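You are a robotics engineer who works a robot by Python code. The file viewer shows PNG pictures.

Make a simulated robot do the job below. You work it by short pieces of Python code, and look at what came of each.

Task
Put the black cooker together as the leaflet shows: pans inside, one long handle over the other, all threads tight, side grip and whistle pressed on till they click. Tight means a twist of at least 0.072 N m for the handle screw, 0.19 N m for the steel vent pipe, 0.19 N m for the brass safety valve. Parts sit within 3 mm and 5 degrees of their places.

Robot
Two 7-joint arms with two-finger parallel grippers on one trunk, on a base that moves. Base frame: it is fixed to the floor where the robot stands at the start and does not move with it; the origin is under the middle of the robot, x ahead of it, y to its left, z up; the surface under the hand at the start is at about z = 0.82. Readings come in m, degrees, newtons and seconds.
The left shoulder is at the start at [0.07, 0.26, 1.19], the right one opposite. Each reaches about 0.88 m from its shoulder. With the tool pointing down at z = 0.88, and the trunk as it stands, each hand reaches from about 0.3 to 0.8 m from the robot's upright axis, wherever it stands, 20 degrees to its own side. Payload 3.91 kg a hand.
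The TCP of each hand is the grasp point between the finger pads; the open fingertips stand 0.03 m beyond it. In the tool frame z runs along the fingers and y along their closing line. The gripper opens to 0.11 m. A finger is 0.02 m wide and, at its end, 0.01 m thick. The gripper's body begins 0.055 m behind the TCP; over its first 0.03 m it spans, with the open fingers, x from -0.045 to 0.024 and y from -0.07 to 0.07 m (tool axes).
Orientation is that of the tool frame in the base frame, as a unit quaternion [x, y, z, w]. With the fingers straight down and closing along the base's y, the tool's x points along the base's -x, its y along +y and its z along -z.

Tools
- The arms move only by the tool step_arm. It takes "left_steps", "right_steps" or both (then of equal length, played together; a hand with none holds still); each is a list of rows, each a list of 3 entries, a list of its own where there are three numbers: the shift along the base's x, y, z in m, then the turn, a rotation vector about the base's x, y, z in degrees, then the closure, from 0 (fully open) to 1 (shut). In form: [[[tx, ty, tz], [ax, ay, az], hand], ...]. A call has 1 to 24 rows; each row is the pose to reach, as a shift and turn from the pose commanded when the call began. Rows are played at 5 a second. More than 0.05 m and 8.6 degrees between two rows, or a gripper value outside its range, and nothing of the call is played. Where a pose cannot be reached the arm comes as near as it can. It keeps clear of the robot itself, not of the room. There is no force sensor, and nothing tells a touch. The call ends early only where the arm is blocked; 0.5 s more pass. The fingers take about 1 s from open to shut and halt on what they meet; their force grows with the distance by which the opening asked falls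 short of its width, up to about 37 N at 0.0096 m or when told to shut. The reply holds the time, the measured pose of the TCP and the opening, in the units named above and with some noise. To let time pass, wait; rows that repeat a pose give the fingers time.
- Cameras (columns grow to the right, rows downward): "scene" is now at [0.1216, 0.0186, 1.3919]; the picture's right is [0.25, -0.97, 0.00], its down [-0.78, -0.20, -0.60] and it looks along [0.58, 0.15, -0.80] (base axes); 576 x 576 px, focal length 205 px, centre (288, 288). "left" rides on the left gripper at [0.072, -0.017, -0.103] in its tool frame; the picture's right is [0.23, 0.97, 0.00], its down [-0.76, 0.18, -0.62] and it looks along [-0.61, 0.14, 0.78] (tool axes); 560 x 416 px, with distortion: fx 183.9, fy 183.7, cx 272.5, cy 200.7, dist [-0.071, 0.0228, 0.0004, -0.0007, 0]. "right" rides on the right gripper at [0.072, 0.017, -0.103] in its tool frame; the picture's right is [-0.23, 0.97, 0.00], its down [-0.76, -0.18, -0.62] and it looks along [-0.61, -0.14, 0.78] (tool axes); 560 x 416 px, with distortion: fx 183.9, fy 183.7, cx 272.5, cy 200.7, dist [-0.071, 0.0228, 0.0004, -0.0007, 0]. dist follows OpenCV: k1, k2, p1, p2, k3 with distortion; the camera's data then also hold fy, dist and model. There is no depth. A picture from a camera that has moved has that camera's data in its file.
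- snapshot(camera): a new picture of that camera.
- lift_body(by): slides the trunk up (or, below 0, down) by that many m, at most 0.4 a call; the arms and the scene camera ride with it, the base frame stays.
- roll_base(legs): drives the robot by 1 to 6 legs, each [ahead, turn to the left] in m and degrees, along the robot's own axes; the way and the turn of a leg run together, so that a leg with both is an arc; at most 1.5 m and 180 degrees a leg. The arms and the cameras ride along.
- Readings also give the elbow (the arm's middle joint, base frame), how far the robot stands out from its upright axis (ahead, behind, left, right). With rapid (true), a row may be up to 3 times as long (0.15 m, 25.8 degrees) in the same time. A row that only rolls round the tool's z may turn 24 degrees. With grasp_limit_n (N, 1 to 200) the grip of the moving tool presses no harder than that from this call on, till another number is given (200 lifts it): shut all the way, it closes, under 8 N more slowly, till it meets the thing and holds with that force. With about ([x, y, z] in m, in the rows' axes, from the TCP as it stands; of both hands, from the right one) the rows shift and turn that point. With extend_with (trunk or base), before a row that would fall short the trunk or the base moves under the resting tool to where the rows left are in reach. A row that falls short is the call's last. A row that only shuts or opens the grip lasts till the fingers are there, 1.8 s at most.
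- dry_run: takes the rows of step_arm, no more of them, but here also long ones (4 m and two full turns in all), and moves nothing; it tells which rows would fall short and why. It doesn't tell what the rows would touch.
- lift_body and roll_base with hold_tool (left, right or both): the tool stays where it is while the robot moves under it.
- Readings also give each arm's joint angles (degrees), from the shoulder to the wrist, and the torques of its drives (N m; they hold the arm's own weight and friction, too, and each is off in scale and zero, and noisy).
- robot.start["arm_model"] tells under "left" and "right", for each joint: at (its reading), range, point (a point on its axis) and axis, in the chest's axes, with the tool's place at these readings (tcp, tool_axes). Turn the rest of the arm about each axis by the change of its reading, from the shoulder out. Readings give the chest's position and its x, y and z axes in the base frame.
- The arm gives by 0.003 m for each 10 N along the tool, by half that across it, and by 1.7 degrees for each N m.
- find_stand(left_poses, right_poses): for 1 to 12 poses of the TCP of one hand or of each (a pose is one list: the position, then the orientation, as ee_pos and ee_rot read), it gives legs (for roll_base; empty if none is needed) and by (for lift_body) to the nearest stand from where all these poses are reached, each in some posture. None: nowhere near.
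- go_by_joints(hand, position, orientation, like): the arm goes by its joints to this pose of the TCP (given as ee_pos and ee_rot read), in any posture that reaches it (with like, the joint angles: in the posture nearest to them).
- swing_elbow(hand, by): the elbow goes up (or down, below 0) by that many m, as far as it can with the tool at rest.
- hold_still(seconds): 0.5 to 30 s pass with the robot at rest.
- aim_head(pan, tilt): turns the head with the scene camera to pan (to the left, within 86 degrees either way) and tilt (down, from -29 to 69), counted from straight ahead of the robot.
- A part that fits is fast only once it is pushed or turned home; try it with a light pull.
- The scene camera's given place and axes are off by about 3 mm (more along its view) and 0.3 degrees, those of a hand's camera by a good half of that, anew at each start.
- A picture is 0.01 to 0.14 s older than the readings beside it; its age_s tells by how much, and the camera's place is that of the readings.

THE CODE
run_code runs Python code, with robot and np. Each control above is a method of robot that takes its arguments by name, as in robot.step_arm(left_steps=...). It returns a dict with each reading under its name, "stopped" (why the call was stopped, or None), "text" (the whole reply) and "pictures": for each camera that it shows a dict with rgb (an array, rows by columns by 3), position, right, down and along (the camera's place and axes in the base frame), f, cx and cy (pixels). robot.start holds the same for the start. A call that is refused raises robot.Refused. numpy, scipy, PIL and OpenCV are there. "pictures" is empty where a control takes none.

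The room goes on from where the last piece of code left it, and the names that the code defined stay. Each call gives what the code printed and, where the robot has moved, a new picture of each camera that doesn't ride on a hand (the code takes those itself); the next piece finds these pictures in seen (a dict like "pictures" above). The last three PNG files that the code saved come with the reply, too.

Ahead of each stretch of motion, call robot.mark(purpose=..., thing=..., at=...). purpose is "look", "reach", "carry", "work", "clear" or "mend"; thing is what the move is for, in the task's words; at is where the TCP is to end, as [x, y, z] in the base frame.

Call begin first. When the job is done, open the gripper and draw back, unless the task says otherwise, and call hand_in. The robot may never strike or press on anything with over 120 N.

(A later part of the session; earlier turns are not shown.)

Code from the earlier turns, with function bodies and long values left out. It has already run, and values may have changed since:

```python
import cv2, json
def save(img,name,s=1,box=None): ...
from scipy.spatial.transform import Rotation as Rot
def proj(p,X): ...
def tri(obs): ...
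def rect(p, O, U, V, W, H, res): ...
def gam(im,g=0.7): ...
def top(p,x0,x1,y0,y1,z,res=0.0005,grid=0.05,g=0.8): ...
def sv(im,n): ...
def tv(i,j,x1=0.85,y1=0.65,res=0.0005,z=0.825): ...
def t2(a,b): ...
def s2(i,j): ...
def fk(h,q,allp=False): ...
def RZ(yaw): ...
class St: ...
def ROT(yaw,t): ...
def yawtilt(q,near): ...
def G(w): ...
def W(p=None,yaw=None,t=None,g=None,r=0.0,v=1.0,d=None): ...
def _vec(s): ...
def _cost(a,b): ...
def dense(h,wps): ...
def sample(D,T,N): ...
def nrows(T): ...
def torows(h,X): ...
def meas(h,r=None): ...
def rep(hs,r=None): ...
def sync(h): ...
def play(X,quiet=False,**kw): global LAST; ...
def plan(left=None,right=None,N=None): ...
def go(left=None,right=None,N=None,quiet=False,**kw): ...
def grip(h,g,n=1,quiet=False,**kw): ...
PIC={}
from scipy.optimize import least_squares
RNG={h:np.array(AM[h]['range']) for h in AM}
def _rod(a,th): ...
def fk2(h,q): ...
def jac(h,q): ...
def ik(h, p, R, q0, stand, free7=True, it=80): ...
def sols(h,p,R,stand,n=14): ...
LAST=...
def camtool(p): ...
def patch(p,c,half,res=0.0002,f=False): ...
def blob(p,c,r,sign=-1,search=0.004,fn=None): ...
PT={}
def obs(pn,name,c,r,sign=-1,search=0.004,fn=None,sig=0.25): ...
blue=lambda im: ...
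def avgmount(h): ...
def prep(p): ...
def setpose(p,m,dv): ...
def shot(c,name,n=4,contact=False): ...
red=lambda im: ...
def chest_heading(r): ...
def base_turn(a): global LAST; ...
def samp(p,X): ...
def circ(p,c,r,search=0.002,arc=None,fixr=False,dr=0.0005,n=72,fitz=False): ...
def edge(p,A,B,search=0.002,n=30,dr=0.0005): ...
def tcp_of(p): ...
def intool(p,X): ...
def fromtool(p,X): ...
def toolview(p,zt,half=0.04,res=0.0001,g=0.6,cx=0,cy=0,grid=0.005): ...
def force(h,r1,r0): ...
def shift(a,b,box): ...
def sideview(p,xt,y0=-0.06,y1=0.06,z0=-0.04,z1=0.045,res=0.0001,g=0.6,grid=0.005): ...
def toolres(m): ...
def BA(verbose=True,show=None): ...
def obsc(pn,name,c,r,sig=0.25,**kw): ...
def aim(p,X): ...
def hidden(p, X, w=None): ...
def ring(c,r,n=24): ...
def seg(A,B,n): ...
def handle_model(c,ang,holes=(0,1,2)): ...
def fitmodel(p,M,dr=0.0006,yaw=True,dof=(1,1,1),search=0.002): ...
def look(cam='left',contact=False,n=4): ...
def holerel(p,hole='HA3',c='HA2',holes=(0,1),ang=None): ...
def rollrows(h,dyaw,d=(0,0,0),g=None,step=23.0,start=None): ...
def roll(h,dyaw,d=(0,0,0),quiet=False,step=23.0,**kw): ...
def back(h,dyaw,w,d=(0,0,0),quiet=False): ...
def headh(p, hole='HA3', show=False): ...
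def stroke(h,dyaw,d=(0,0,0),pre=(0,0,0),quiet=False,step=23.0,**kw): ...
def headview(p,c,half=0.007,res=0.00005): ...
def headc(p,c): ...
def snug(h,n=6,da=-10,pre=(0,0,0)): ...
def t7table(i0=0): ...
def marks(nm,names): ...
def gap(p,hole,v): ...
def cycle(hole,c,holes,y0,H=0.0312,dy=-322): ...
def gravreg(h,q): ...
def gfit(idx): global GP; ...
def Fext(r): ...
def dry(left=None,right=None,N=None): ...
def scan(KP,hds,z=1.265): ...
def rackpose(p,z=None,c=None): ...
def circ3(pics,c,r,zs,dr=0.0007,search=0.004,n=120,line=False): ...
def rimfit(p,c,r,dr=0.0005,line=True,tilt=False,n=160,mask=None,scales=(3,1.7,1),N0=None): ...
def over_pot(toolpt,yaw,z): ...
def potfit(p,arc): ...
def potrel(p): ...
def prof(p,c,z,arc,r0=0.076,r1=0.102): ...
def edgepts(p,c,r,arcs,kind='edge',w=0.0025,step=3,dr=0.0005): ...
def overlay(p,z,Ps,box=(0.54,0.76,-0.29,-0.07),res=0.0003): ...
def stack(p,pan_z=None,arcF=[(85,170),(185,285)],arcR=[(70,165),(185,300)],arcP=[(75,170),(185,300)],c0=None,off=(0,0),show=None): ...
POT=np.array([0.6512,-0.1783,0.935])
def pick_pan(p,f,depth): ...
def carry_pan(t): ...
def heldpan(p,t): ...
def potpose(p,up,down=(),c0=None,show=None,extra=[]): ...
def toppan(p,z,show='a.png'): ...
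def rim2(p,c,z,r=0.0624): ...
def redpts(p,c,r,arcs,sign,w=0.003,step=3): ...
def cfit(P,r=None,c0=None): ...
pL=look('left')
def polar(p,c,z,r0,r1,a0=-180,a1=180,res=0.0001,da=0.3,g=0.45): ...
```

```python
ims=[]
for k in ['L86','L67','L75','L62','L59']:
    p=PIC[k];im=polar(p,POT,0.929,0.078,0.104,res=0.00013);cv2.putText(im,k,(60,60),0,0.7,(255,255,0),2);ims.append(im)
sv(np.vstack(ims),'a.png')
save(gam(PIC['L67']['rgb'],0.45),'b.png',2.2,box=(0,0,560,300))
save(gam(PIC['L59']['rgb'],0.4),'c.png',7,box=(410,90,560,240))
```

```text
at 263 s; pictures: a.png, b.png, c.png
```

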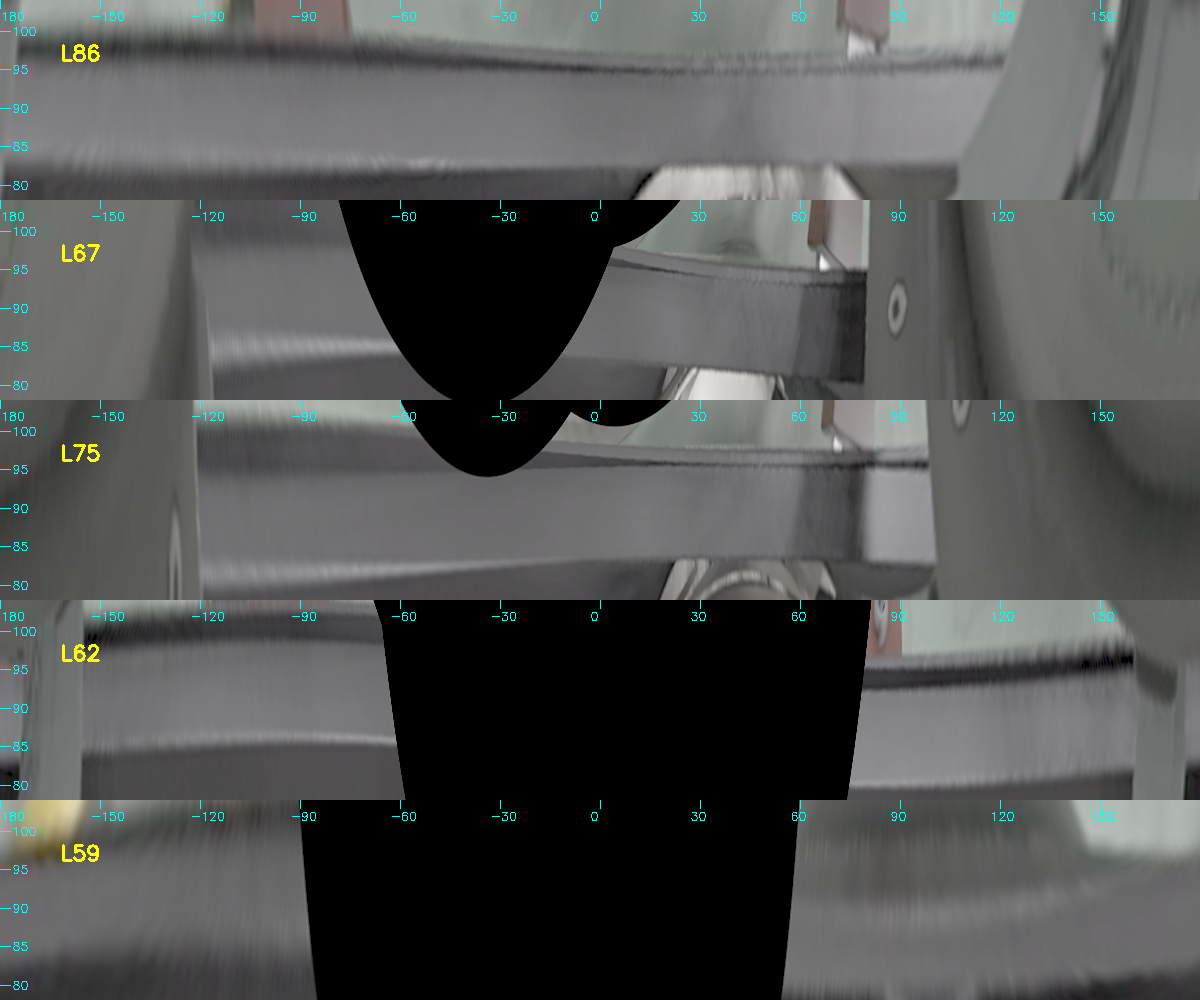

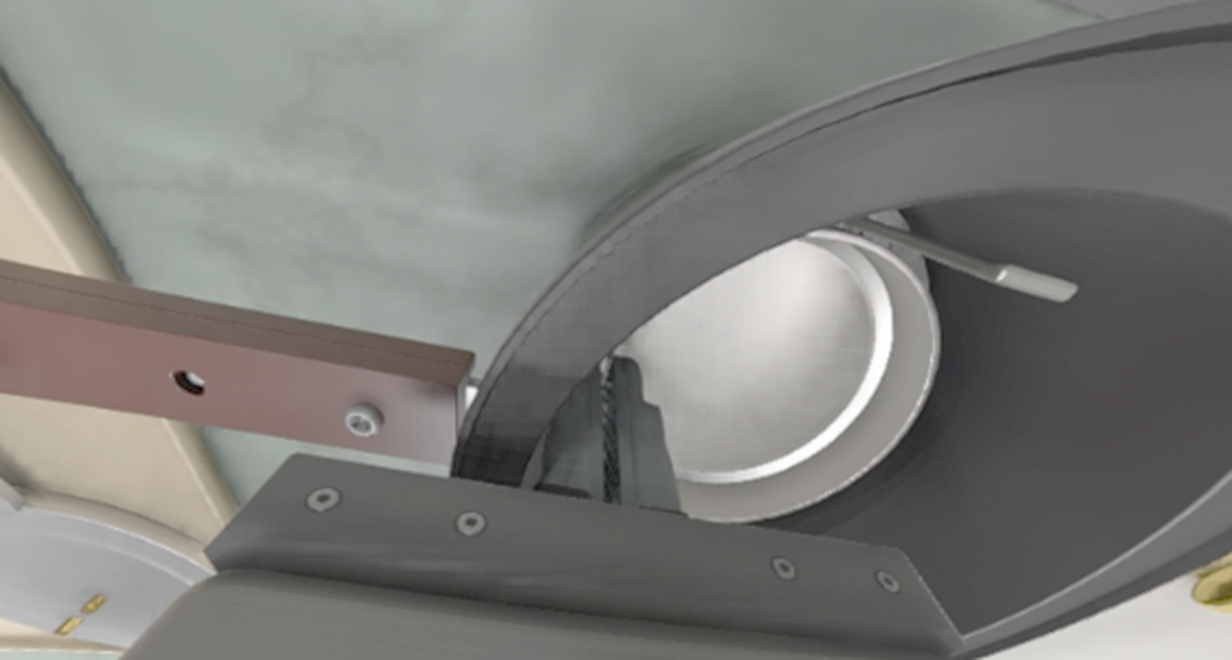

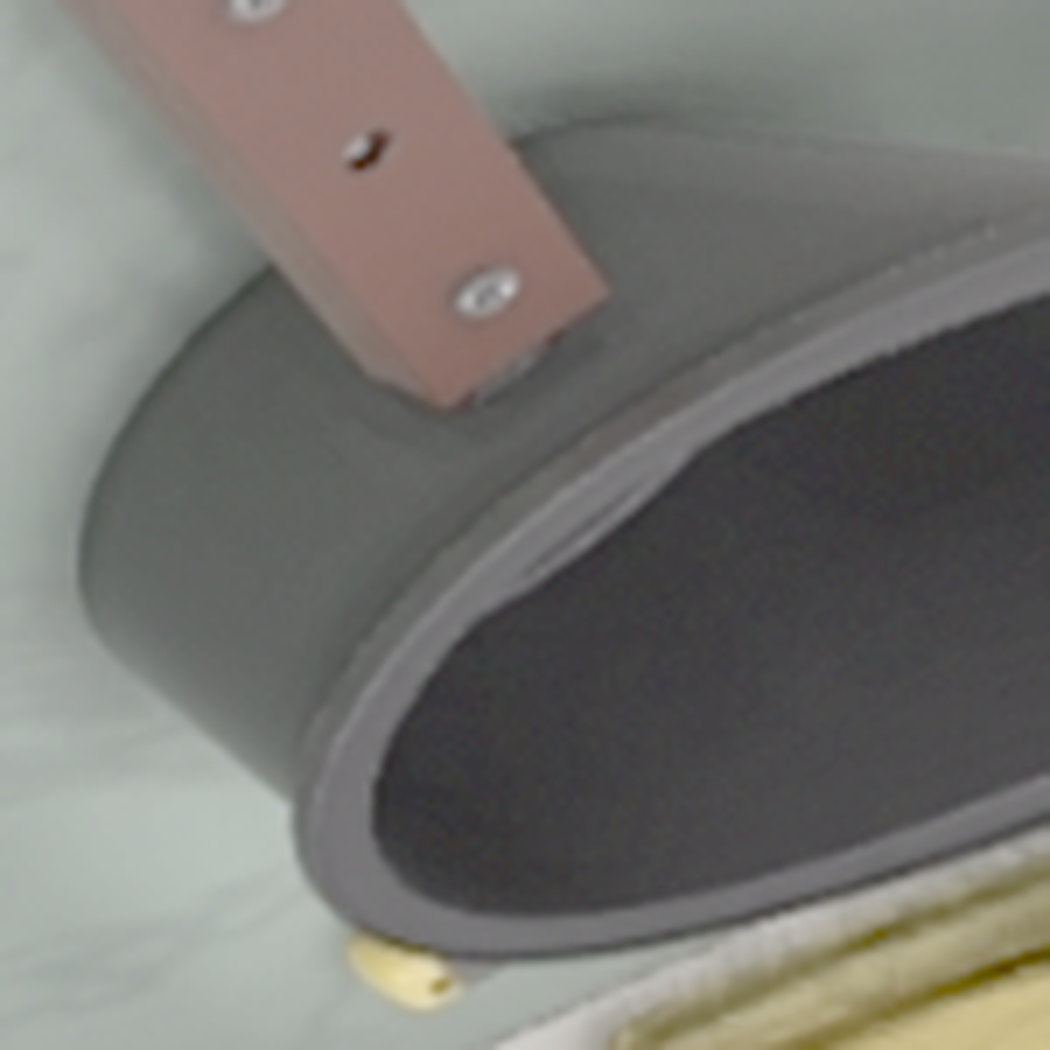

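```python
GC=np.array([0.4252,0.4295,0.838])
print(RNG['left'].T)
KP=[]
for az in (-4.7,15,-30,-94.7):
    e=np.array([np.cos(np.radians(az)),np.sin(np.radians(az)),0]);KP.append(('g%d'%az,GC+e*0.088+[0,0,0.026],az-270))
KP+=[('stud',np.array([0.4137,0.2167,0.866]),-94.7),('tang',np.array([0.535,0.2056,0.862]),-184.7),('potc',np.array([0.651,-0.178,0.97]),-4.7),('pot+y',np.array([0.658,-0.09,0.962]),-184.7)]
scan(KP,[-25,-15,-5],z=1.258)
az=10;e=np.array([np.cos(np.radians(az)),np.sin(np.radians(az)),0]);Pg=GC+e*0.088
dry(left=[W(p=[0.60,0.05,1.01],r=0.08),W(p=[Pg[0],Pg[1],0.95],yaw=az-270,g=G(0.028),r=0.03),W(p=[Pg[0],Pg[1],0.8635])])
```

```text
[[ -66.  -23. -147.    2.  -84. -115. -172.]
 [ 170.  147.  147.  144.   84.  115.  172.]]
-25
   g-4 [ 40.  92. -71. 107. -60.  -7. 214.] 0.0000 [0.35 0.54 1.25]
   g15 [ 36.  94. -70. 104. -56.  -4. 229.] 0.0000 [0.34 0.55 1.26]
   g-30 [ 44.  89. -73. 113. -63. -11. 195.] 0.0000 [0.36 0.54 1.24]
   g-94 [ 36.  90. -73. 131. -61. -23. 145.] 0.0000 [0.35 0.54 1.24]
   stud [  75.   66. -109.  138.  -72.  -28.   90.] 0.0000 [0.47 0.43 1.2 ]
   tang [  79.   63. -105.  114.  -70.  -14.  -20.] 0.0000 [0.49 0.42 1.21]
   potc [  96.   -3. -122.   42.  -71.   28.  159.] 0.0000 [0.49 0.   1.28]
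   pot+y [  97.   14. -117.   65.  -70.   17.  -17.] 0.0000 [0.54 0.11 1.29]
-15
   g-4 [ 71.  76. -94. 101. -69.  -8. 214.] 0.0000 [0.34 0.55 1.22]
   g15 [ 68.  79. -90.  98. -69.  -7. 228.] 0.0000 [0.32 0.56 1.22]
   g-30 [ 73.  74. -96. 107. -70. -11. 196.] 0.0000 [0.35 0.54 1.22]
   g-94 [ 69.  75. -97. 127. -71. -20. 149.] 0.0000 [0.34 0.55 1.21]
   stud [  82.   51. -113.  131.  -70.  -23.   88.] 0.0000 [0.45 0.43 1.21]
   tang [  84.   47. -109.  106.  -68.  -10.  -22.] 0.0000 [0.47 0.41 1.22]
   potc [  95.  -23. -147.   27.  -43.   61.  177.] 0.0783 [ 0.42 -0.01  1.26]
   pot+y [  95.   -7. -123.   40.  -71.   28.  -29.] 0.0000 [0.48 0.07 1.27]
-5
   g-4 [  81.   59. -104.   93.  -69.   -6.  213.] 0.0000 [0.33 0.54 1.22]
   g15 [  80.   62. -102.   90.  -69.   -5.  228.] 0.0000 [0.32 0.55 1.22]
   g-30 [  82.   57. -105.   99.  -69.   -8.  196.] 0.0000 [0.34 0.53 1.22]
   g-94 [  81.   59. -107.  120.  -70.  -16.  149.] 0.0000 [0.33 0.54 1.21]
   stud [  85.   38. -114.  123.  -69.  -17.   83.] 0.0000 [0.42 0.43 1.22]
   tang [  85.   32. -111.   95.  -67.   -6.  -27.] 0.0000 [0.44 0.4  1.22]
   potc [  89.  -23. -147.    7.   -3.   79.  210.] 0.1504 [0.42 0.06 1.23]
   pot+y [  94.  -23. -147.   26.  -39.   62.   -7.] 0.0666 [0.42 0.06 1.26]
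16 rows: every row is in reach
at 263 s; pictures: scene
```

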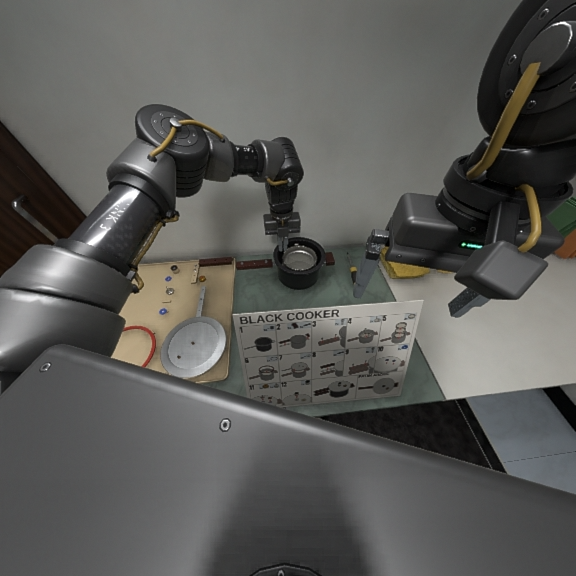

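```python
robot.mark(purpose='reach',thing='red gasket ring',at=[float(Pg[0]),float(Pg[1]),0.8635])
go(left=[W(p=[0.61,0.05,1.005],r=0.08),W(p=[Pg[0],Pg[1],0.955],yaw=az-270,g=G(0.026),r=0.04),W(p=[Pg[0],Pg[1],0.885])])
p=look(n=8);print(p['name'],tcp_of(p));save(gam(p['rgb'],0.7),'a.png',2)
sv(top(p,0.32,0.56,0.30,0.55,0.838,res=0.00025,grid=0.02),'b.png')
for z in (0.838,):
    A=redpts(p,(*GC[:2],z),0.0933,[(-180,180)],-1);B=redpts(p,(*GC[:2],z),0.083,[(-180,180)],1)
    print(z,cfit(A),cfit(B))
```

```text
left p [0.5129 0.4448 0.8836] err mm [ 1.   0.  -1.4] yaw -260.0 (-0.02) tilt [0.22 0.26] open 0.0255 
   q [76.7, 94.5, -103.0, 105.0, -64.7, -5.5, -135.7] tq [5.28, 3.21, 6.28, 0.64, 0.22, -0.06, 0.21] elb [0.333, 0.553, 1.2545]
   t 268.3 chest [-0.0009, 0.0008, 1.2602] stopped None
L89 [0.5132 0.4452 0.884 ]
0.838 (array([0.4248, 0.4305]), np.float64(0.0938), 'mad 0.23 n 100') (array([0.4256, 0.4303]), np.float64(0.0831), 'mad 0.14 n 61')
at 268 s; pictures: scene, a.png, b.png
```

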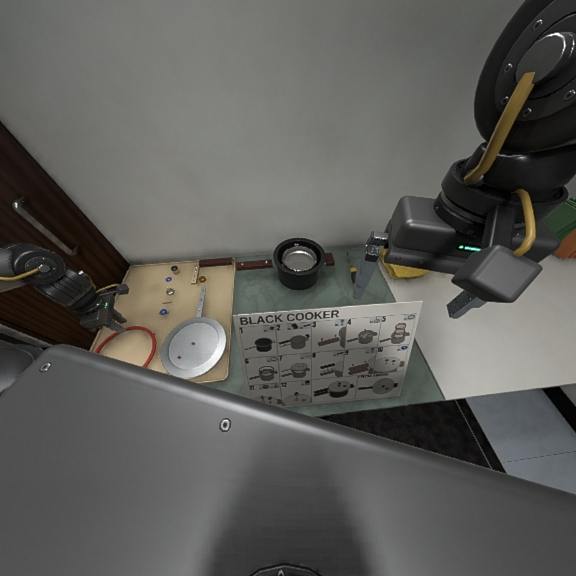

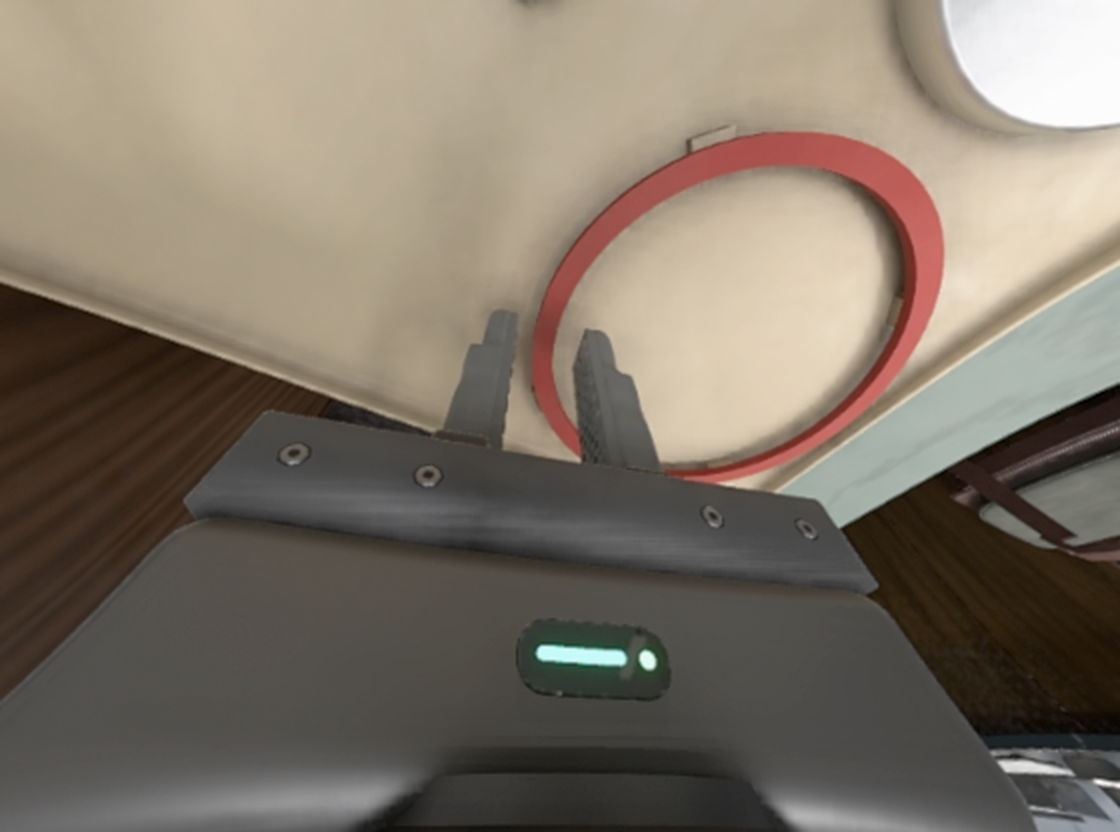

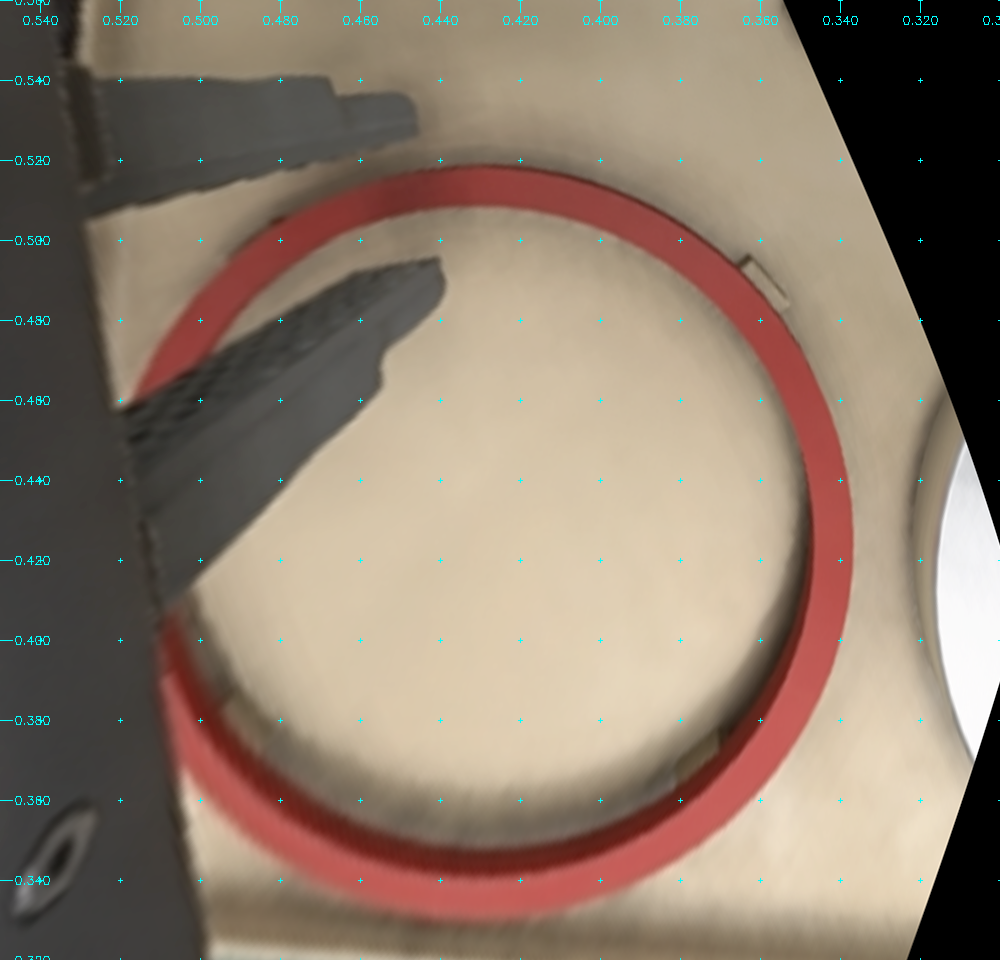

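```python
GC=np.array([0.4250,0.4304,0.838])
X=GC+e*0.0884;X[2]=0.8628
c=aim(p,X);print(c)
go(left=[W(p=c,v=0.6)],quiet=True);grip('left',1.0)
p=look(n=8,contact=True);print(p['name'],tcp_of(p));save(gam(p['rgb'],0.7),'a.png',2)
save(gam(p['rgb'],0.6),'b.png',8,box=(225,120,335,220))
A=redpts(p,GC,0.0935,[(-180,180)],-1);print(cfit(A))
```

```text
[0.5108 0.4453 0.8638]
left p [0.5116 0.4446 0.8633] err mm [ 0.8 -0.7 -0.5] yaw -260.0 (-0.02) tilt [0.13 0.34] open 0.0091 
   q [74.2, 93.0, -105.2, 103.3, -59.8, -5.9, -136.3] tq [4.92, 5.28, 5.84, 0.8, -0.15, 0.02, 0.19] elb [0.3377, 0.5504, 1.2509]
   t 269.8 chest [0.0016, -0.0004, 1.261] stopped None
L90 [0.5118 0.4447 0.8635]
(array([0.4244, 0.4303]), np.float64(0.0949), 'mad 0.14 n 71')
at 270 s; pictures: scene, a.png, b.png
```

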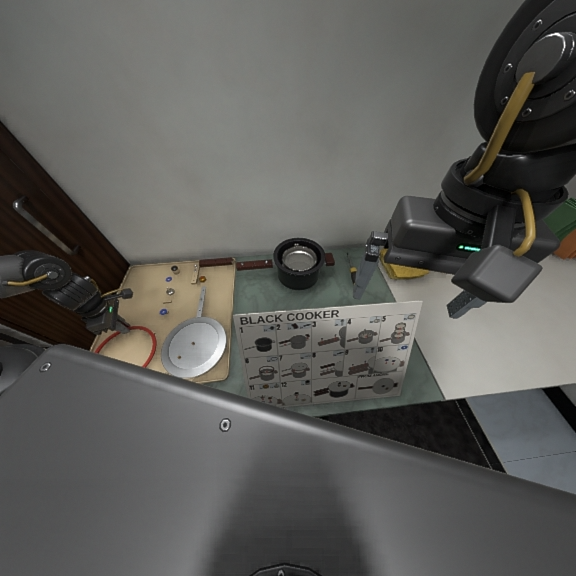

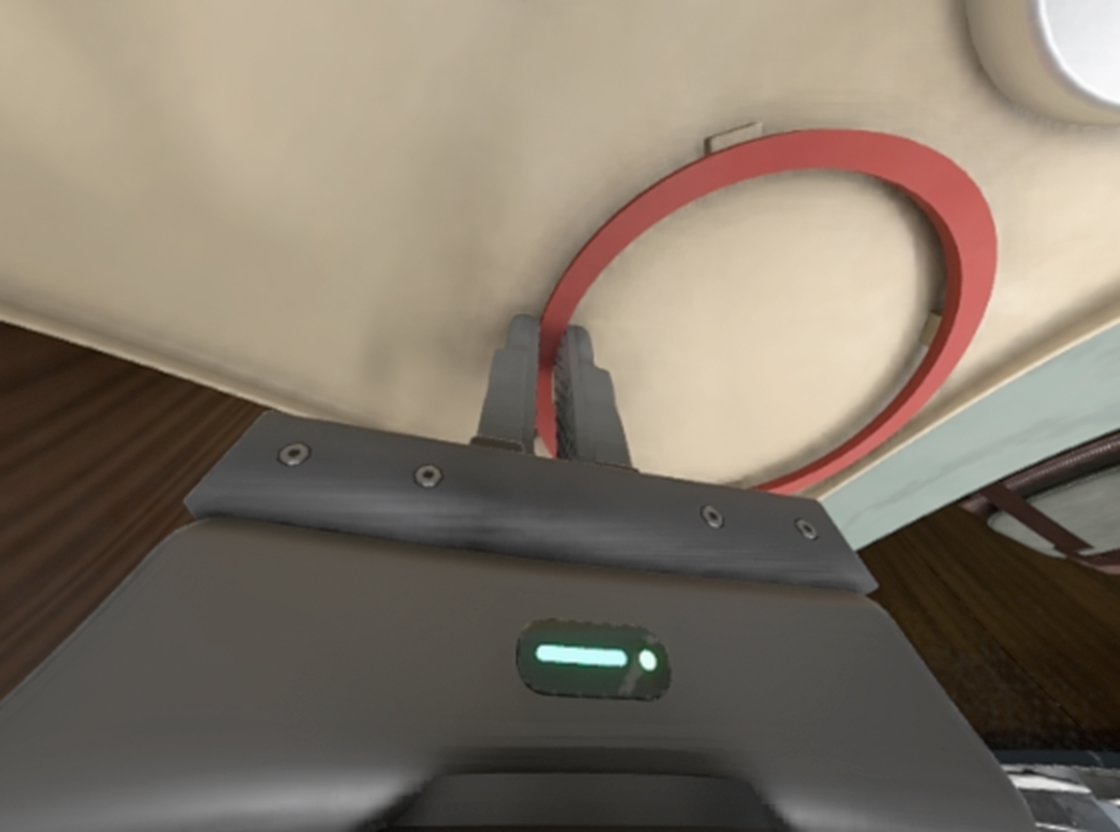

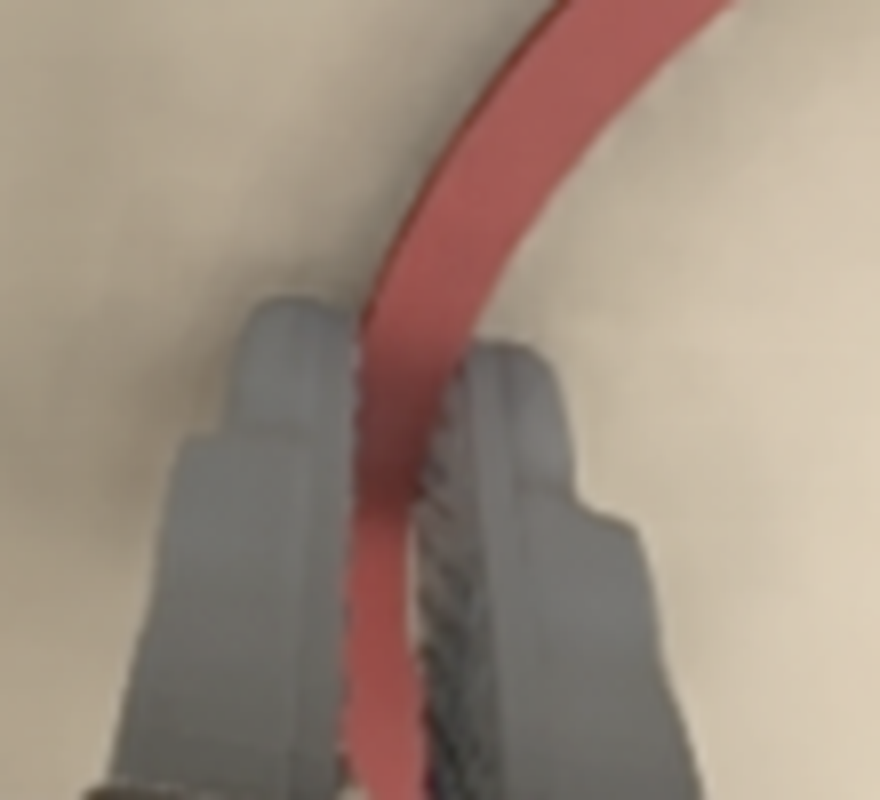

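```python
def ringfit(p,c0,r=0.0935,tilt=True,arcs=[(-180,180)]):
    # outer top edge of the red ring: centre and tilt
    c=np.array(c0,float);t=np.zeros(2)
    for w in (0.005,0.002):
        R=Rot.from_rotvec(np.radians([t[0],t[1],0]));UV=[]
        for a0,a1 in arcs:
          for a in np.radians(np.arange(a0,a1,3)):
            ev=R.apply([np.cos(a),np.sin(a),0]);off=np.arange(-w,w,0.00005);X=c+np.outer(r+off,ev)
            if hidden(p,X[[0,-1]]).any(): continue
            f=lambda Y:(lambda s:s[:,0]-s[:,1])(samp(p,Y));g=-(f(X+ev*0.0005)-f(X-ev*0.0005));k=g.argmax()
            if 0<k<len(g)-1 and g[k]>1.5: UV.append(X[k])
        V=np.array(UV)-p['position']
        def res(x):
            C=x[:3]*1e-3;n=Rot.from_rotvec(np.radians([x[3],x[4],0])*tilt).apply([0,0,1]);s=((C-p['position'])@n)/(V@n);Y=p['position']+V*s[:,None]
            return np.r_[(np.linalg.norm(Y-C,axis=1)-r)/0.0002,x[3:]*0.2]
        s=least_squares(res,np.r_[c*1e3,t],loss='cauchy');c=s.x[:3]*1e-3;t=s.x[3:]*tilt
    return c,np.round(t,2),'mad %.2f n %d'%(np.median(np.abs(s.fun))*0.2,len(V))
for k in ('L89','L90'):
    for tl in (False,True):
        F=ringfit(PIC[k],GC,tilt=tl);print(k,F,np.round(intool(PIC[k],F[0])*1e3,1))
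RT=intool(p,ringfit(p,GC,tilt=False)[0])
H=over_pot(RT,-184.7,0.985)-[0.0013,0.0005,0];print(H)
path=[W(d=[0,0,0.05],r=0.03,v=0.7),W(p=[0.56,0.36,0.975],yaw=-240,r=0.08),W(p=[0.645,0.08,1.0],yaw=-184.7,r=0.08),W(p=[H[0],H[1],1.0],r=0.012),W(p=H,v=0.6)]
assert dry(left=path)
robot.mark(purpose='carry',thing='red gasket ring',at=[float(H[0]),float(H[1]),0.962])
go(left=path)
p=look(n=8);print(p['name'],tcp_of(p));save(gam(p['rgb'],0.6),'a.png',2)
for tl in (False,True):
    F=ringfit(p,fromtool(p,RT),tilt=tl);print(F,np.round(intool(p,F[0])*1e3,1))
```

```text
L89 (array([0.4251, 0.4303, 0.8384]), array([0., 0.]), 'mad 0.25 n 100') [-0.4 89.1 46.1]
L89 (array([0.4252, 0.4304, 0.8378]), array([-0.16,  0.52]), 'mad 0.11 n 100') [-0.5 89.  46.6]
L90 (array([0.426 , 0.4295, 0.8398]), array([0., 0.]), 'mad 0.15 n 73') [ 0.1 87.  24.1]
L90 (array([0.4251, 0.429 , 0.8381]), array([0.05, 0.7 ]), 'mad 0.12 n 73') [ 0.5 88.  25.8]
[ 0.6569 -0.0921  0.985 ]
17 rows: every row is in reach
left p [ 0.6593 -0.0893  0.9833] err mm [ 2.4  2.8 -1.7] yaw -184.9 (-0.23) tilt [-0.33  0.24] open 0.0091 
   q [99.3, 14.4, -115.2, 65.8, -72.4, 17.7, -17.8] tq [24.68, -2.2, 5.21, -2.07, 0.0, 0.14, 0.23] elb [0.5375, 0.1077, 1.3063]
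   t 274.1 chest [0.0012, 0.0015, 1.2575] stopped None
L91 [ 0.659  -0.0892  0.9835]
(array([ 0.6521, -0.1756,  0.9599]), array([0., 0.]), 'mad 0.15 n 73') [ 0.6 86.6 24.2]
(array([ 0.6519, -0.1757,  0.9592]), array([-0.42, -0.12]), 'mad 0.11 n 73') [ 0.5 86.7 24.8]
at 274 s; pictures: scene, a.png
```

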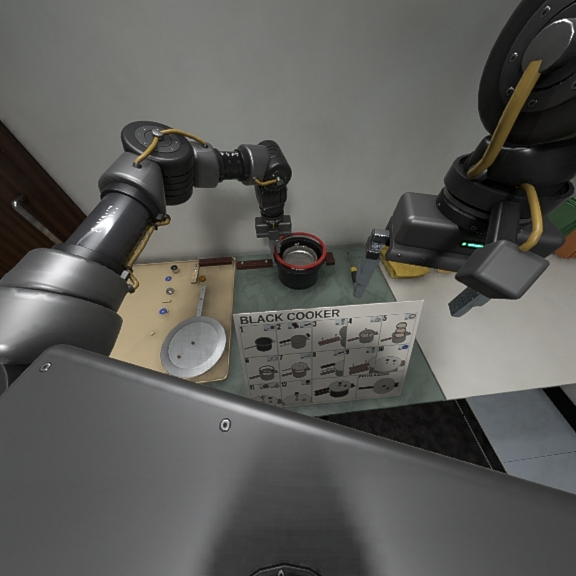

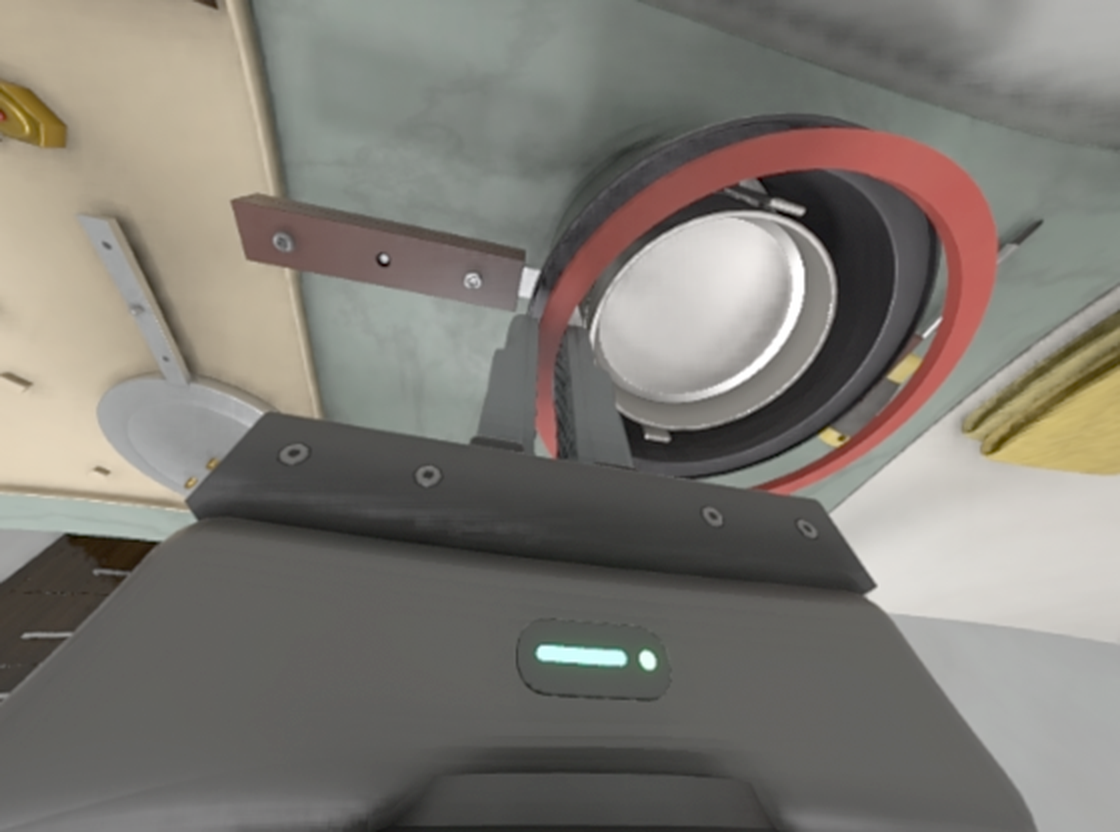

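```python
for k in ('L86','L91'):
    q=PIC[k]
    print(k,'pan',rimfit(q,[*POT[:2],0.918],0.0624,mask=lambda X,a:(a>130)|(a<60)))
    v=holerel(q,'HA2','HA2',(1,));print('  pin',tcp_of(q)+v)
    A=edgepts(q,(*POT[:2],0.9315),0.097,[(-25,45)],'up',w=0.004,step=2);B=edgepts(q,(*POT[:2],0.929),0.0826,[(-140,-55)],'up',w=0.004,step=2)
    rA=np.linalg.norm(A[:,:2]-POT[:2],axis=1);rB=np.linalg.norm(B[:,:2]-POT[:2],axis=1)
    print('  outer',np.round(rA[::4]*1e3,1),'\n  inner',np.round(rB[::4]*1e3,1))
sv(np.vstack([polar(PIC[k],POT,0.929,0.074,0.108,res=0.00013) for k in ('L86','L91')]),'a.png')
print(POT)
```

```text
L86 pan (array([ 0.651 , -0.1785,  0.9179]), np.float64(4.64), array([], dtype=float64), np.int64(108))
L86 hole-tcp (base mm) [ 11.6 108.2 -89.1] tool [   2.9 -109.3   88.5] score 3.14 n 180 dy -0.77 cmd [ 0.6524 -0.1179  0.995 ]
  pin [ 0.6658 -0.0097  0.9057]
  outer [95.4 95.3 95.3 95.3 95.2 95.3 95.3 95.3 95.4] 
  inner [82.3 82.  82.2 82.1 81.9 81.9 82.  82.  82.  82.  82.1]
L91 pan (array([ 0.6518, -0.1773,  0.9171]), np.float64(4.26), array([], dtype=float64), np.int64(119))
L91 hole-tcp (base mm) [  7.   81.2 -79. ] tool [  0.3 -82.   78.5] score 3.30 n 177 dy -0.56 cmd [ 0.6569 -0.0921  0.985 ]
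  pin [ 0.6659 -0.0079  0.9046]
  outer [99.6 99.3 97.8 97.8 97.8 97.9 98.1 98.2 96.2] 
  inner [80.5 80.1 80.1 80.1 80.1 80.2 80.5 80.6 80.8 81.1 81.2]
[ 0.6512 -0.1783  0.935 ]
at 274 s; pictures: a.png
```

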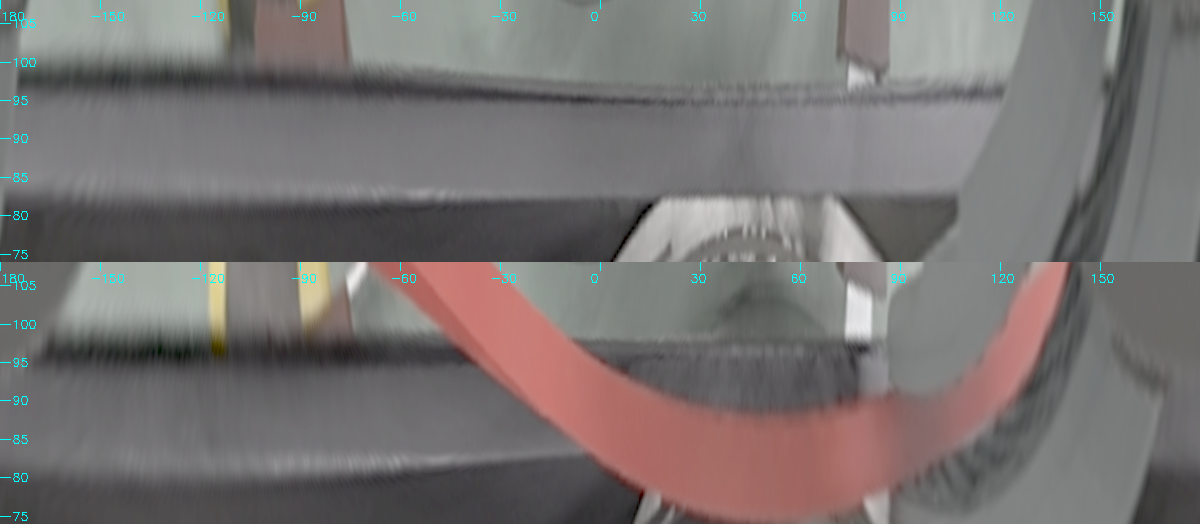

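```python
go(left=[W(d=[0,-0.0006,-0.0222],v=0.45)])
print(Fext(LAST))
p=look(n=8,contact=True);print(p['name'],tcp_of(p));save(gam(p['rgb'],0.5),'a.png',3.6,box=(240,40,520,270))
F=ringfit(p,fromtool(p,RT));print(F,np.round(intool(p,F[0])*1e3,1))
print('pan',rimfit(p,[*POT[:2],0.918],0.0624,mask=lambda X,a:(a>130)|(a<0)))
sv(polar(p,POT,0.932,0.074,0.108,res=0.00013),'b.png')
```

```text
left p [ 0.6587 -0.0914  0.9633] err mm [1.8 1.3 0.5] yaw -184.9 (-0.23) tilt [-0.11  0.12] open 0.0091 
   q [97.2, 13.9, -115.7, 64.7, -70.9, 16.4, -18.0] tq [22.56, -1.04, 5.43, -1.25, 0.29, 0.38, 0.3] elb [0.5349, 0.1068, 1.2896]
   t 274.9 chest [0.0001, 0.0005, 1.258] stopped None
(array([-1.4169, -0.9493, -2.5097]), np.float64(0.06446134049478525))
L92 [ 0.6585 -0.0912  0.9633]
(array([ 0.6516, -0.1783,  0.9385]), array([-0.03, -0.07]), 'mad 0.08 n 73') [ 0.7 87.3 25. ]
pan (array([ 0.6511, -0.1784,  0.9174]), np.float64(4.11), array([], dtype=float64), np.int64(92))
at 275 s; pictures: scene, a.png, b.png
```

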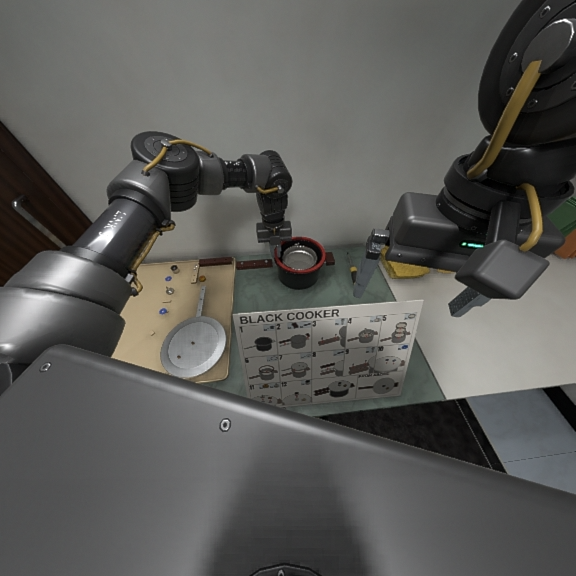

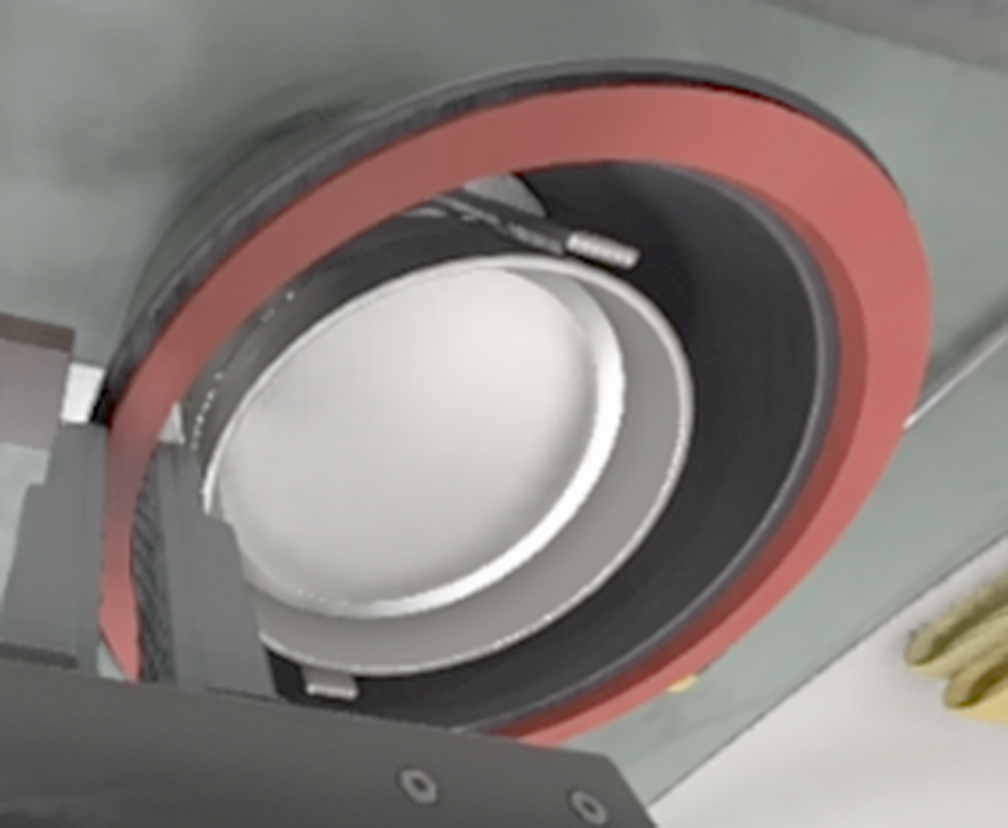

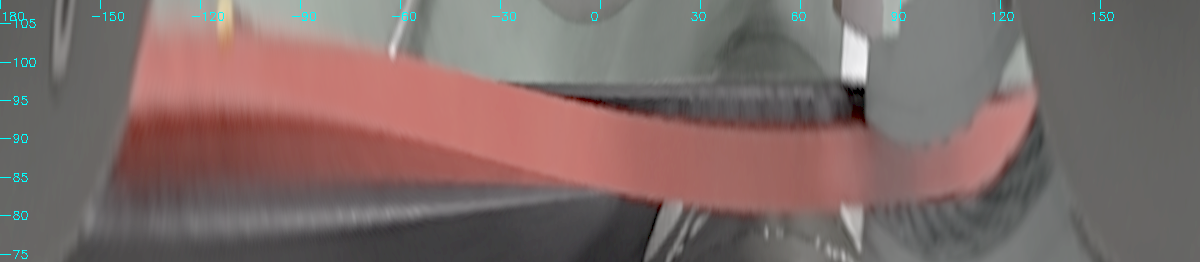

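```python
go(left=[W(d=[-0.0002,0,-0.0016],v=0.3)],quiet=True)
robot.mark(purpose='clear',thing='red gasket ring',at=[0.657,-0.092,1.0])
grip('left',G(0.021),quiet=True)
go(left=[W(d=[0,0,0.04])])
p=look(n=8);print(p['name'],tcp_of(p));save(gam(p['rgb'],0.5),'a.png',3.8,box=(220,30,480,260))
F=ringfit(p,[*POT[:2],0.934]);print(F)
print('pan',rimfit(p,[*POT[:2],0.918],0.0624,mask=lambda X,a:(a>130)|(a<0)))
sv(polar(p,POT,0.932,0.074,0.108,res=0.00013),'b.png')
```

```text
left p [ 0.6581 -0.0929  0.9993] err mm [ 1.4 -0.2 -1.9] yaw -184.8 (-0.11) tilt [-0.11  0.12] open 0.0212 
   q [101.5, 14.1, -116.2, 66.5, -72.7, 19.4, -17.0] tq [23.46, -2.1, 5.35, -2.2, 0.0, 0.13, 0.15] elb [0.5343, 0.1072, 1.3191]
   t 277.1 chest [-0.0004, -0.0004, 1.2576] stopped None
L93 [ 0.658  -0.0922  0.9997]
(array([ 0.6522, -0.1787,  0.9356]), array([ 0.19, -0.14]), 'mad 0.15 n 95')
pan (array([ 0.6513, -0.1791,  0.9159]), np.float64(4.29), array([], dtype=float64), np.int64(84))
at 277 s; pictures: scene, a.png, b.png
```

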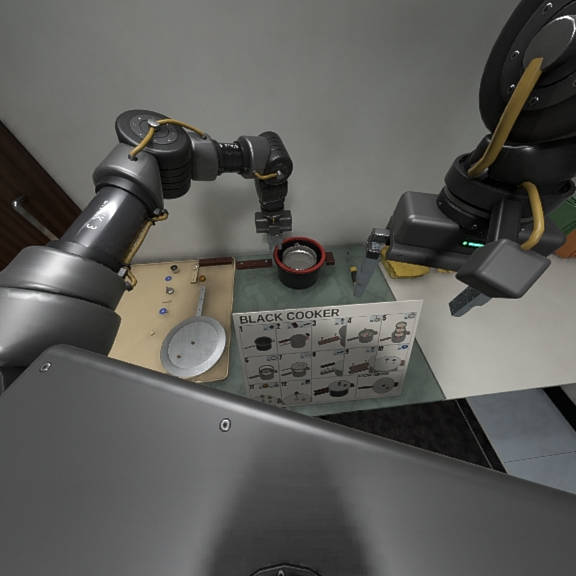

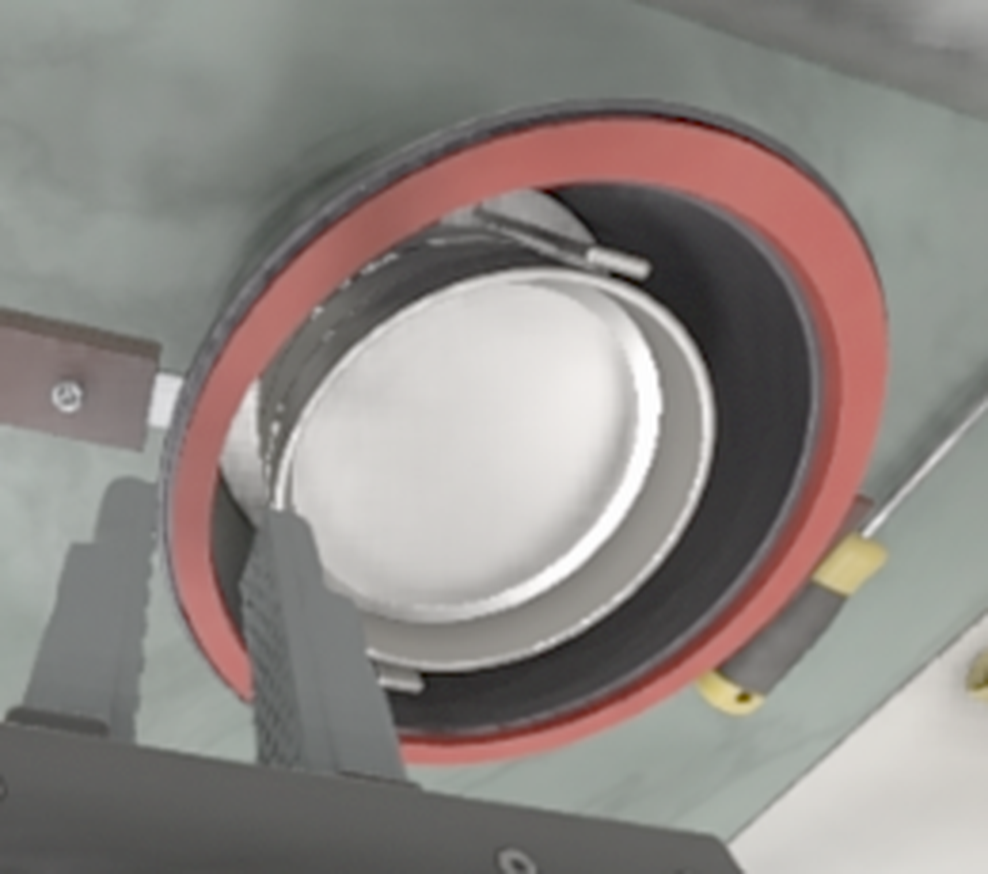

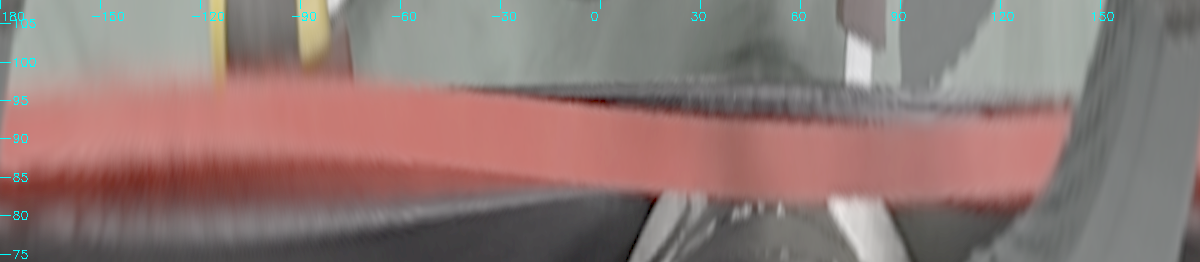

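```python
LC=np.array([0.4137,0.2167,0.84])
def crop(p,X,half,size=300,g=0.7):
    # pinhole view aimed at X, with the vertical upright
    d=np.array(X)-p['position'];D=np.linalg.norm(d);d/=D;r=np.cross(d,[0,0,1]);r/=np.linalg.norm(r);dn=np.cross(d,r);res=2*half/size
    im=gam(rect(p,np.array(X)-r*half-dn*half,r,dn,size,size,res),g).copy()
    cv2.putText(im,'%s el%d D%.2f'%(p.get('name',''),np.degrees(np.arcsin(-d[2])),D),(3,14),0,0.45,(255,255,0),1);return im
def grid(ims,n):
    while len(ims)%n: ims.append(ims[0]*0)
    return np.vstack([np.hstack(ims[i:i+n]) for i in range(0,len(ims),n)])
def visible(X,maxD=0.6):
    out=[]
    for k,q in PIC.items():
        q['name']=k
        if q['cam']!='left': continue
        d=np.array(X)-q['position'];D=np.linalg.norm(d)
        if D<maxD and d@q['along']>0.35*D and not hidden(q,np.array([X]))[0]: out.append((k,round(D,2),int(np.degrees(np.arcsin(-d[2]/D))),int(np.degrees(np.arctan2(-d[1],-d[0])))))
    return out
V=visible(PT['stc']);print(V)
```

```text
[('L0', np.float64(0.41), 73, 91), ('L1', np.float64(0.41), 53, 13), ('L12', np.float64(0.32), 33, -3), ('L13', np.float64(0.29), 23, -2), ('L14', np.float64(0.29), 24, -2), ('L28', np.float64(0.38), 31, -49), ('L54', np.float64(0.44), 26, -58), ('L56', np.float64(0.34), 47, 90), ('L57', np.float64(0.29), 40, 91), ('L59', np.float64(0.36), 60, 3), ('L60', np.float64(0.55), 34, -56), ('L61', np.float64(0.54), 31, -56), ('L67', np.float64(0.48), 18, -45), ('L69', np.float64(0.5), 25, -56), ('L75', np.float64(0.48), 21, -45), ('L76', np.float64(0.48), 20, -45), ('L82', np.float64(0.49), 24, -45), ('L83', np.float64(0.49), 23, -45)]
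at 277 s; pictures: none, as the robot has not moved
```

```python
ks=['L0','L1','L12','L13','L28','L56','L59','L67','L54']
sv(grid([crop(PIC[k],LC+[0.02,0,0],0.14,400) for k in ks],3),'a.png')
sv(grid([crop(PIC[k],(PT['stc']+PT['sto'])/2,0.05,400) for k in ks],3),'b.png')
```

```text
at 277 s; pictures: a.png, b.png
```

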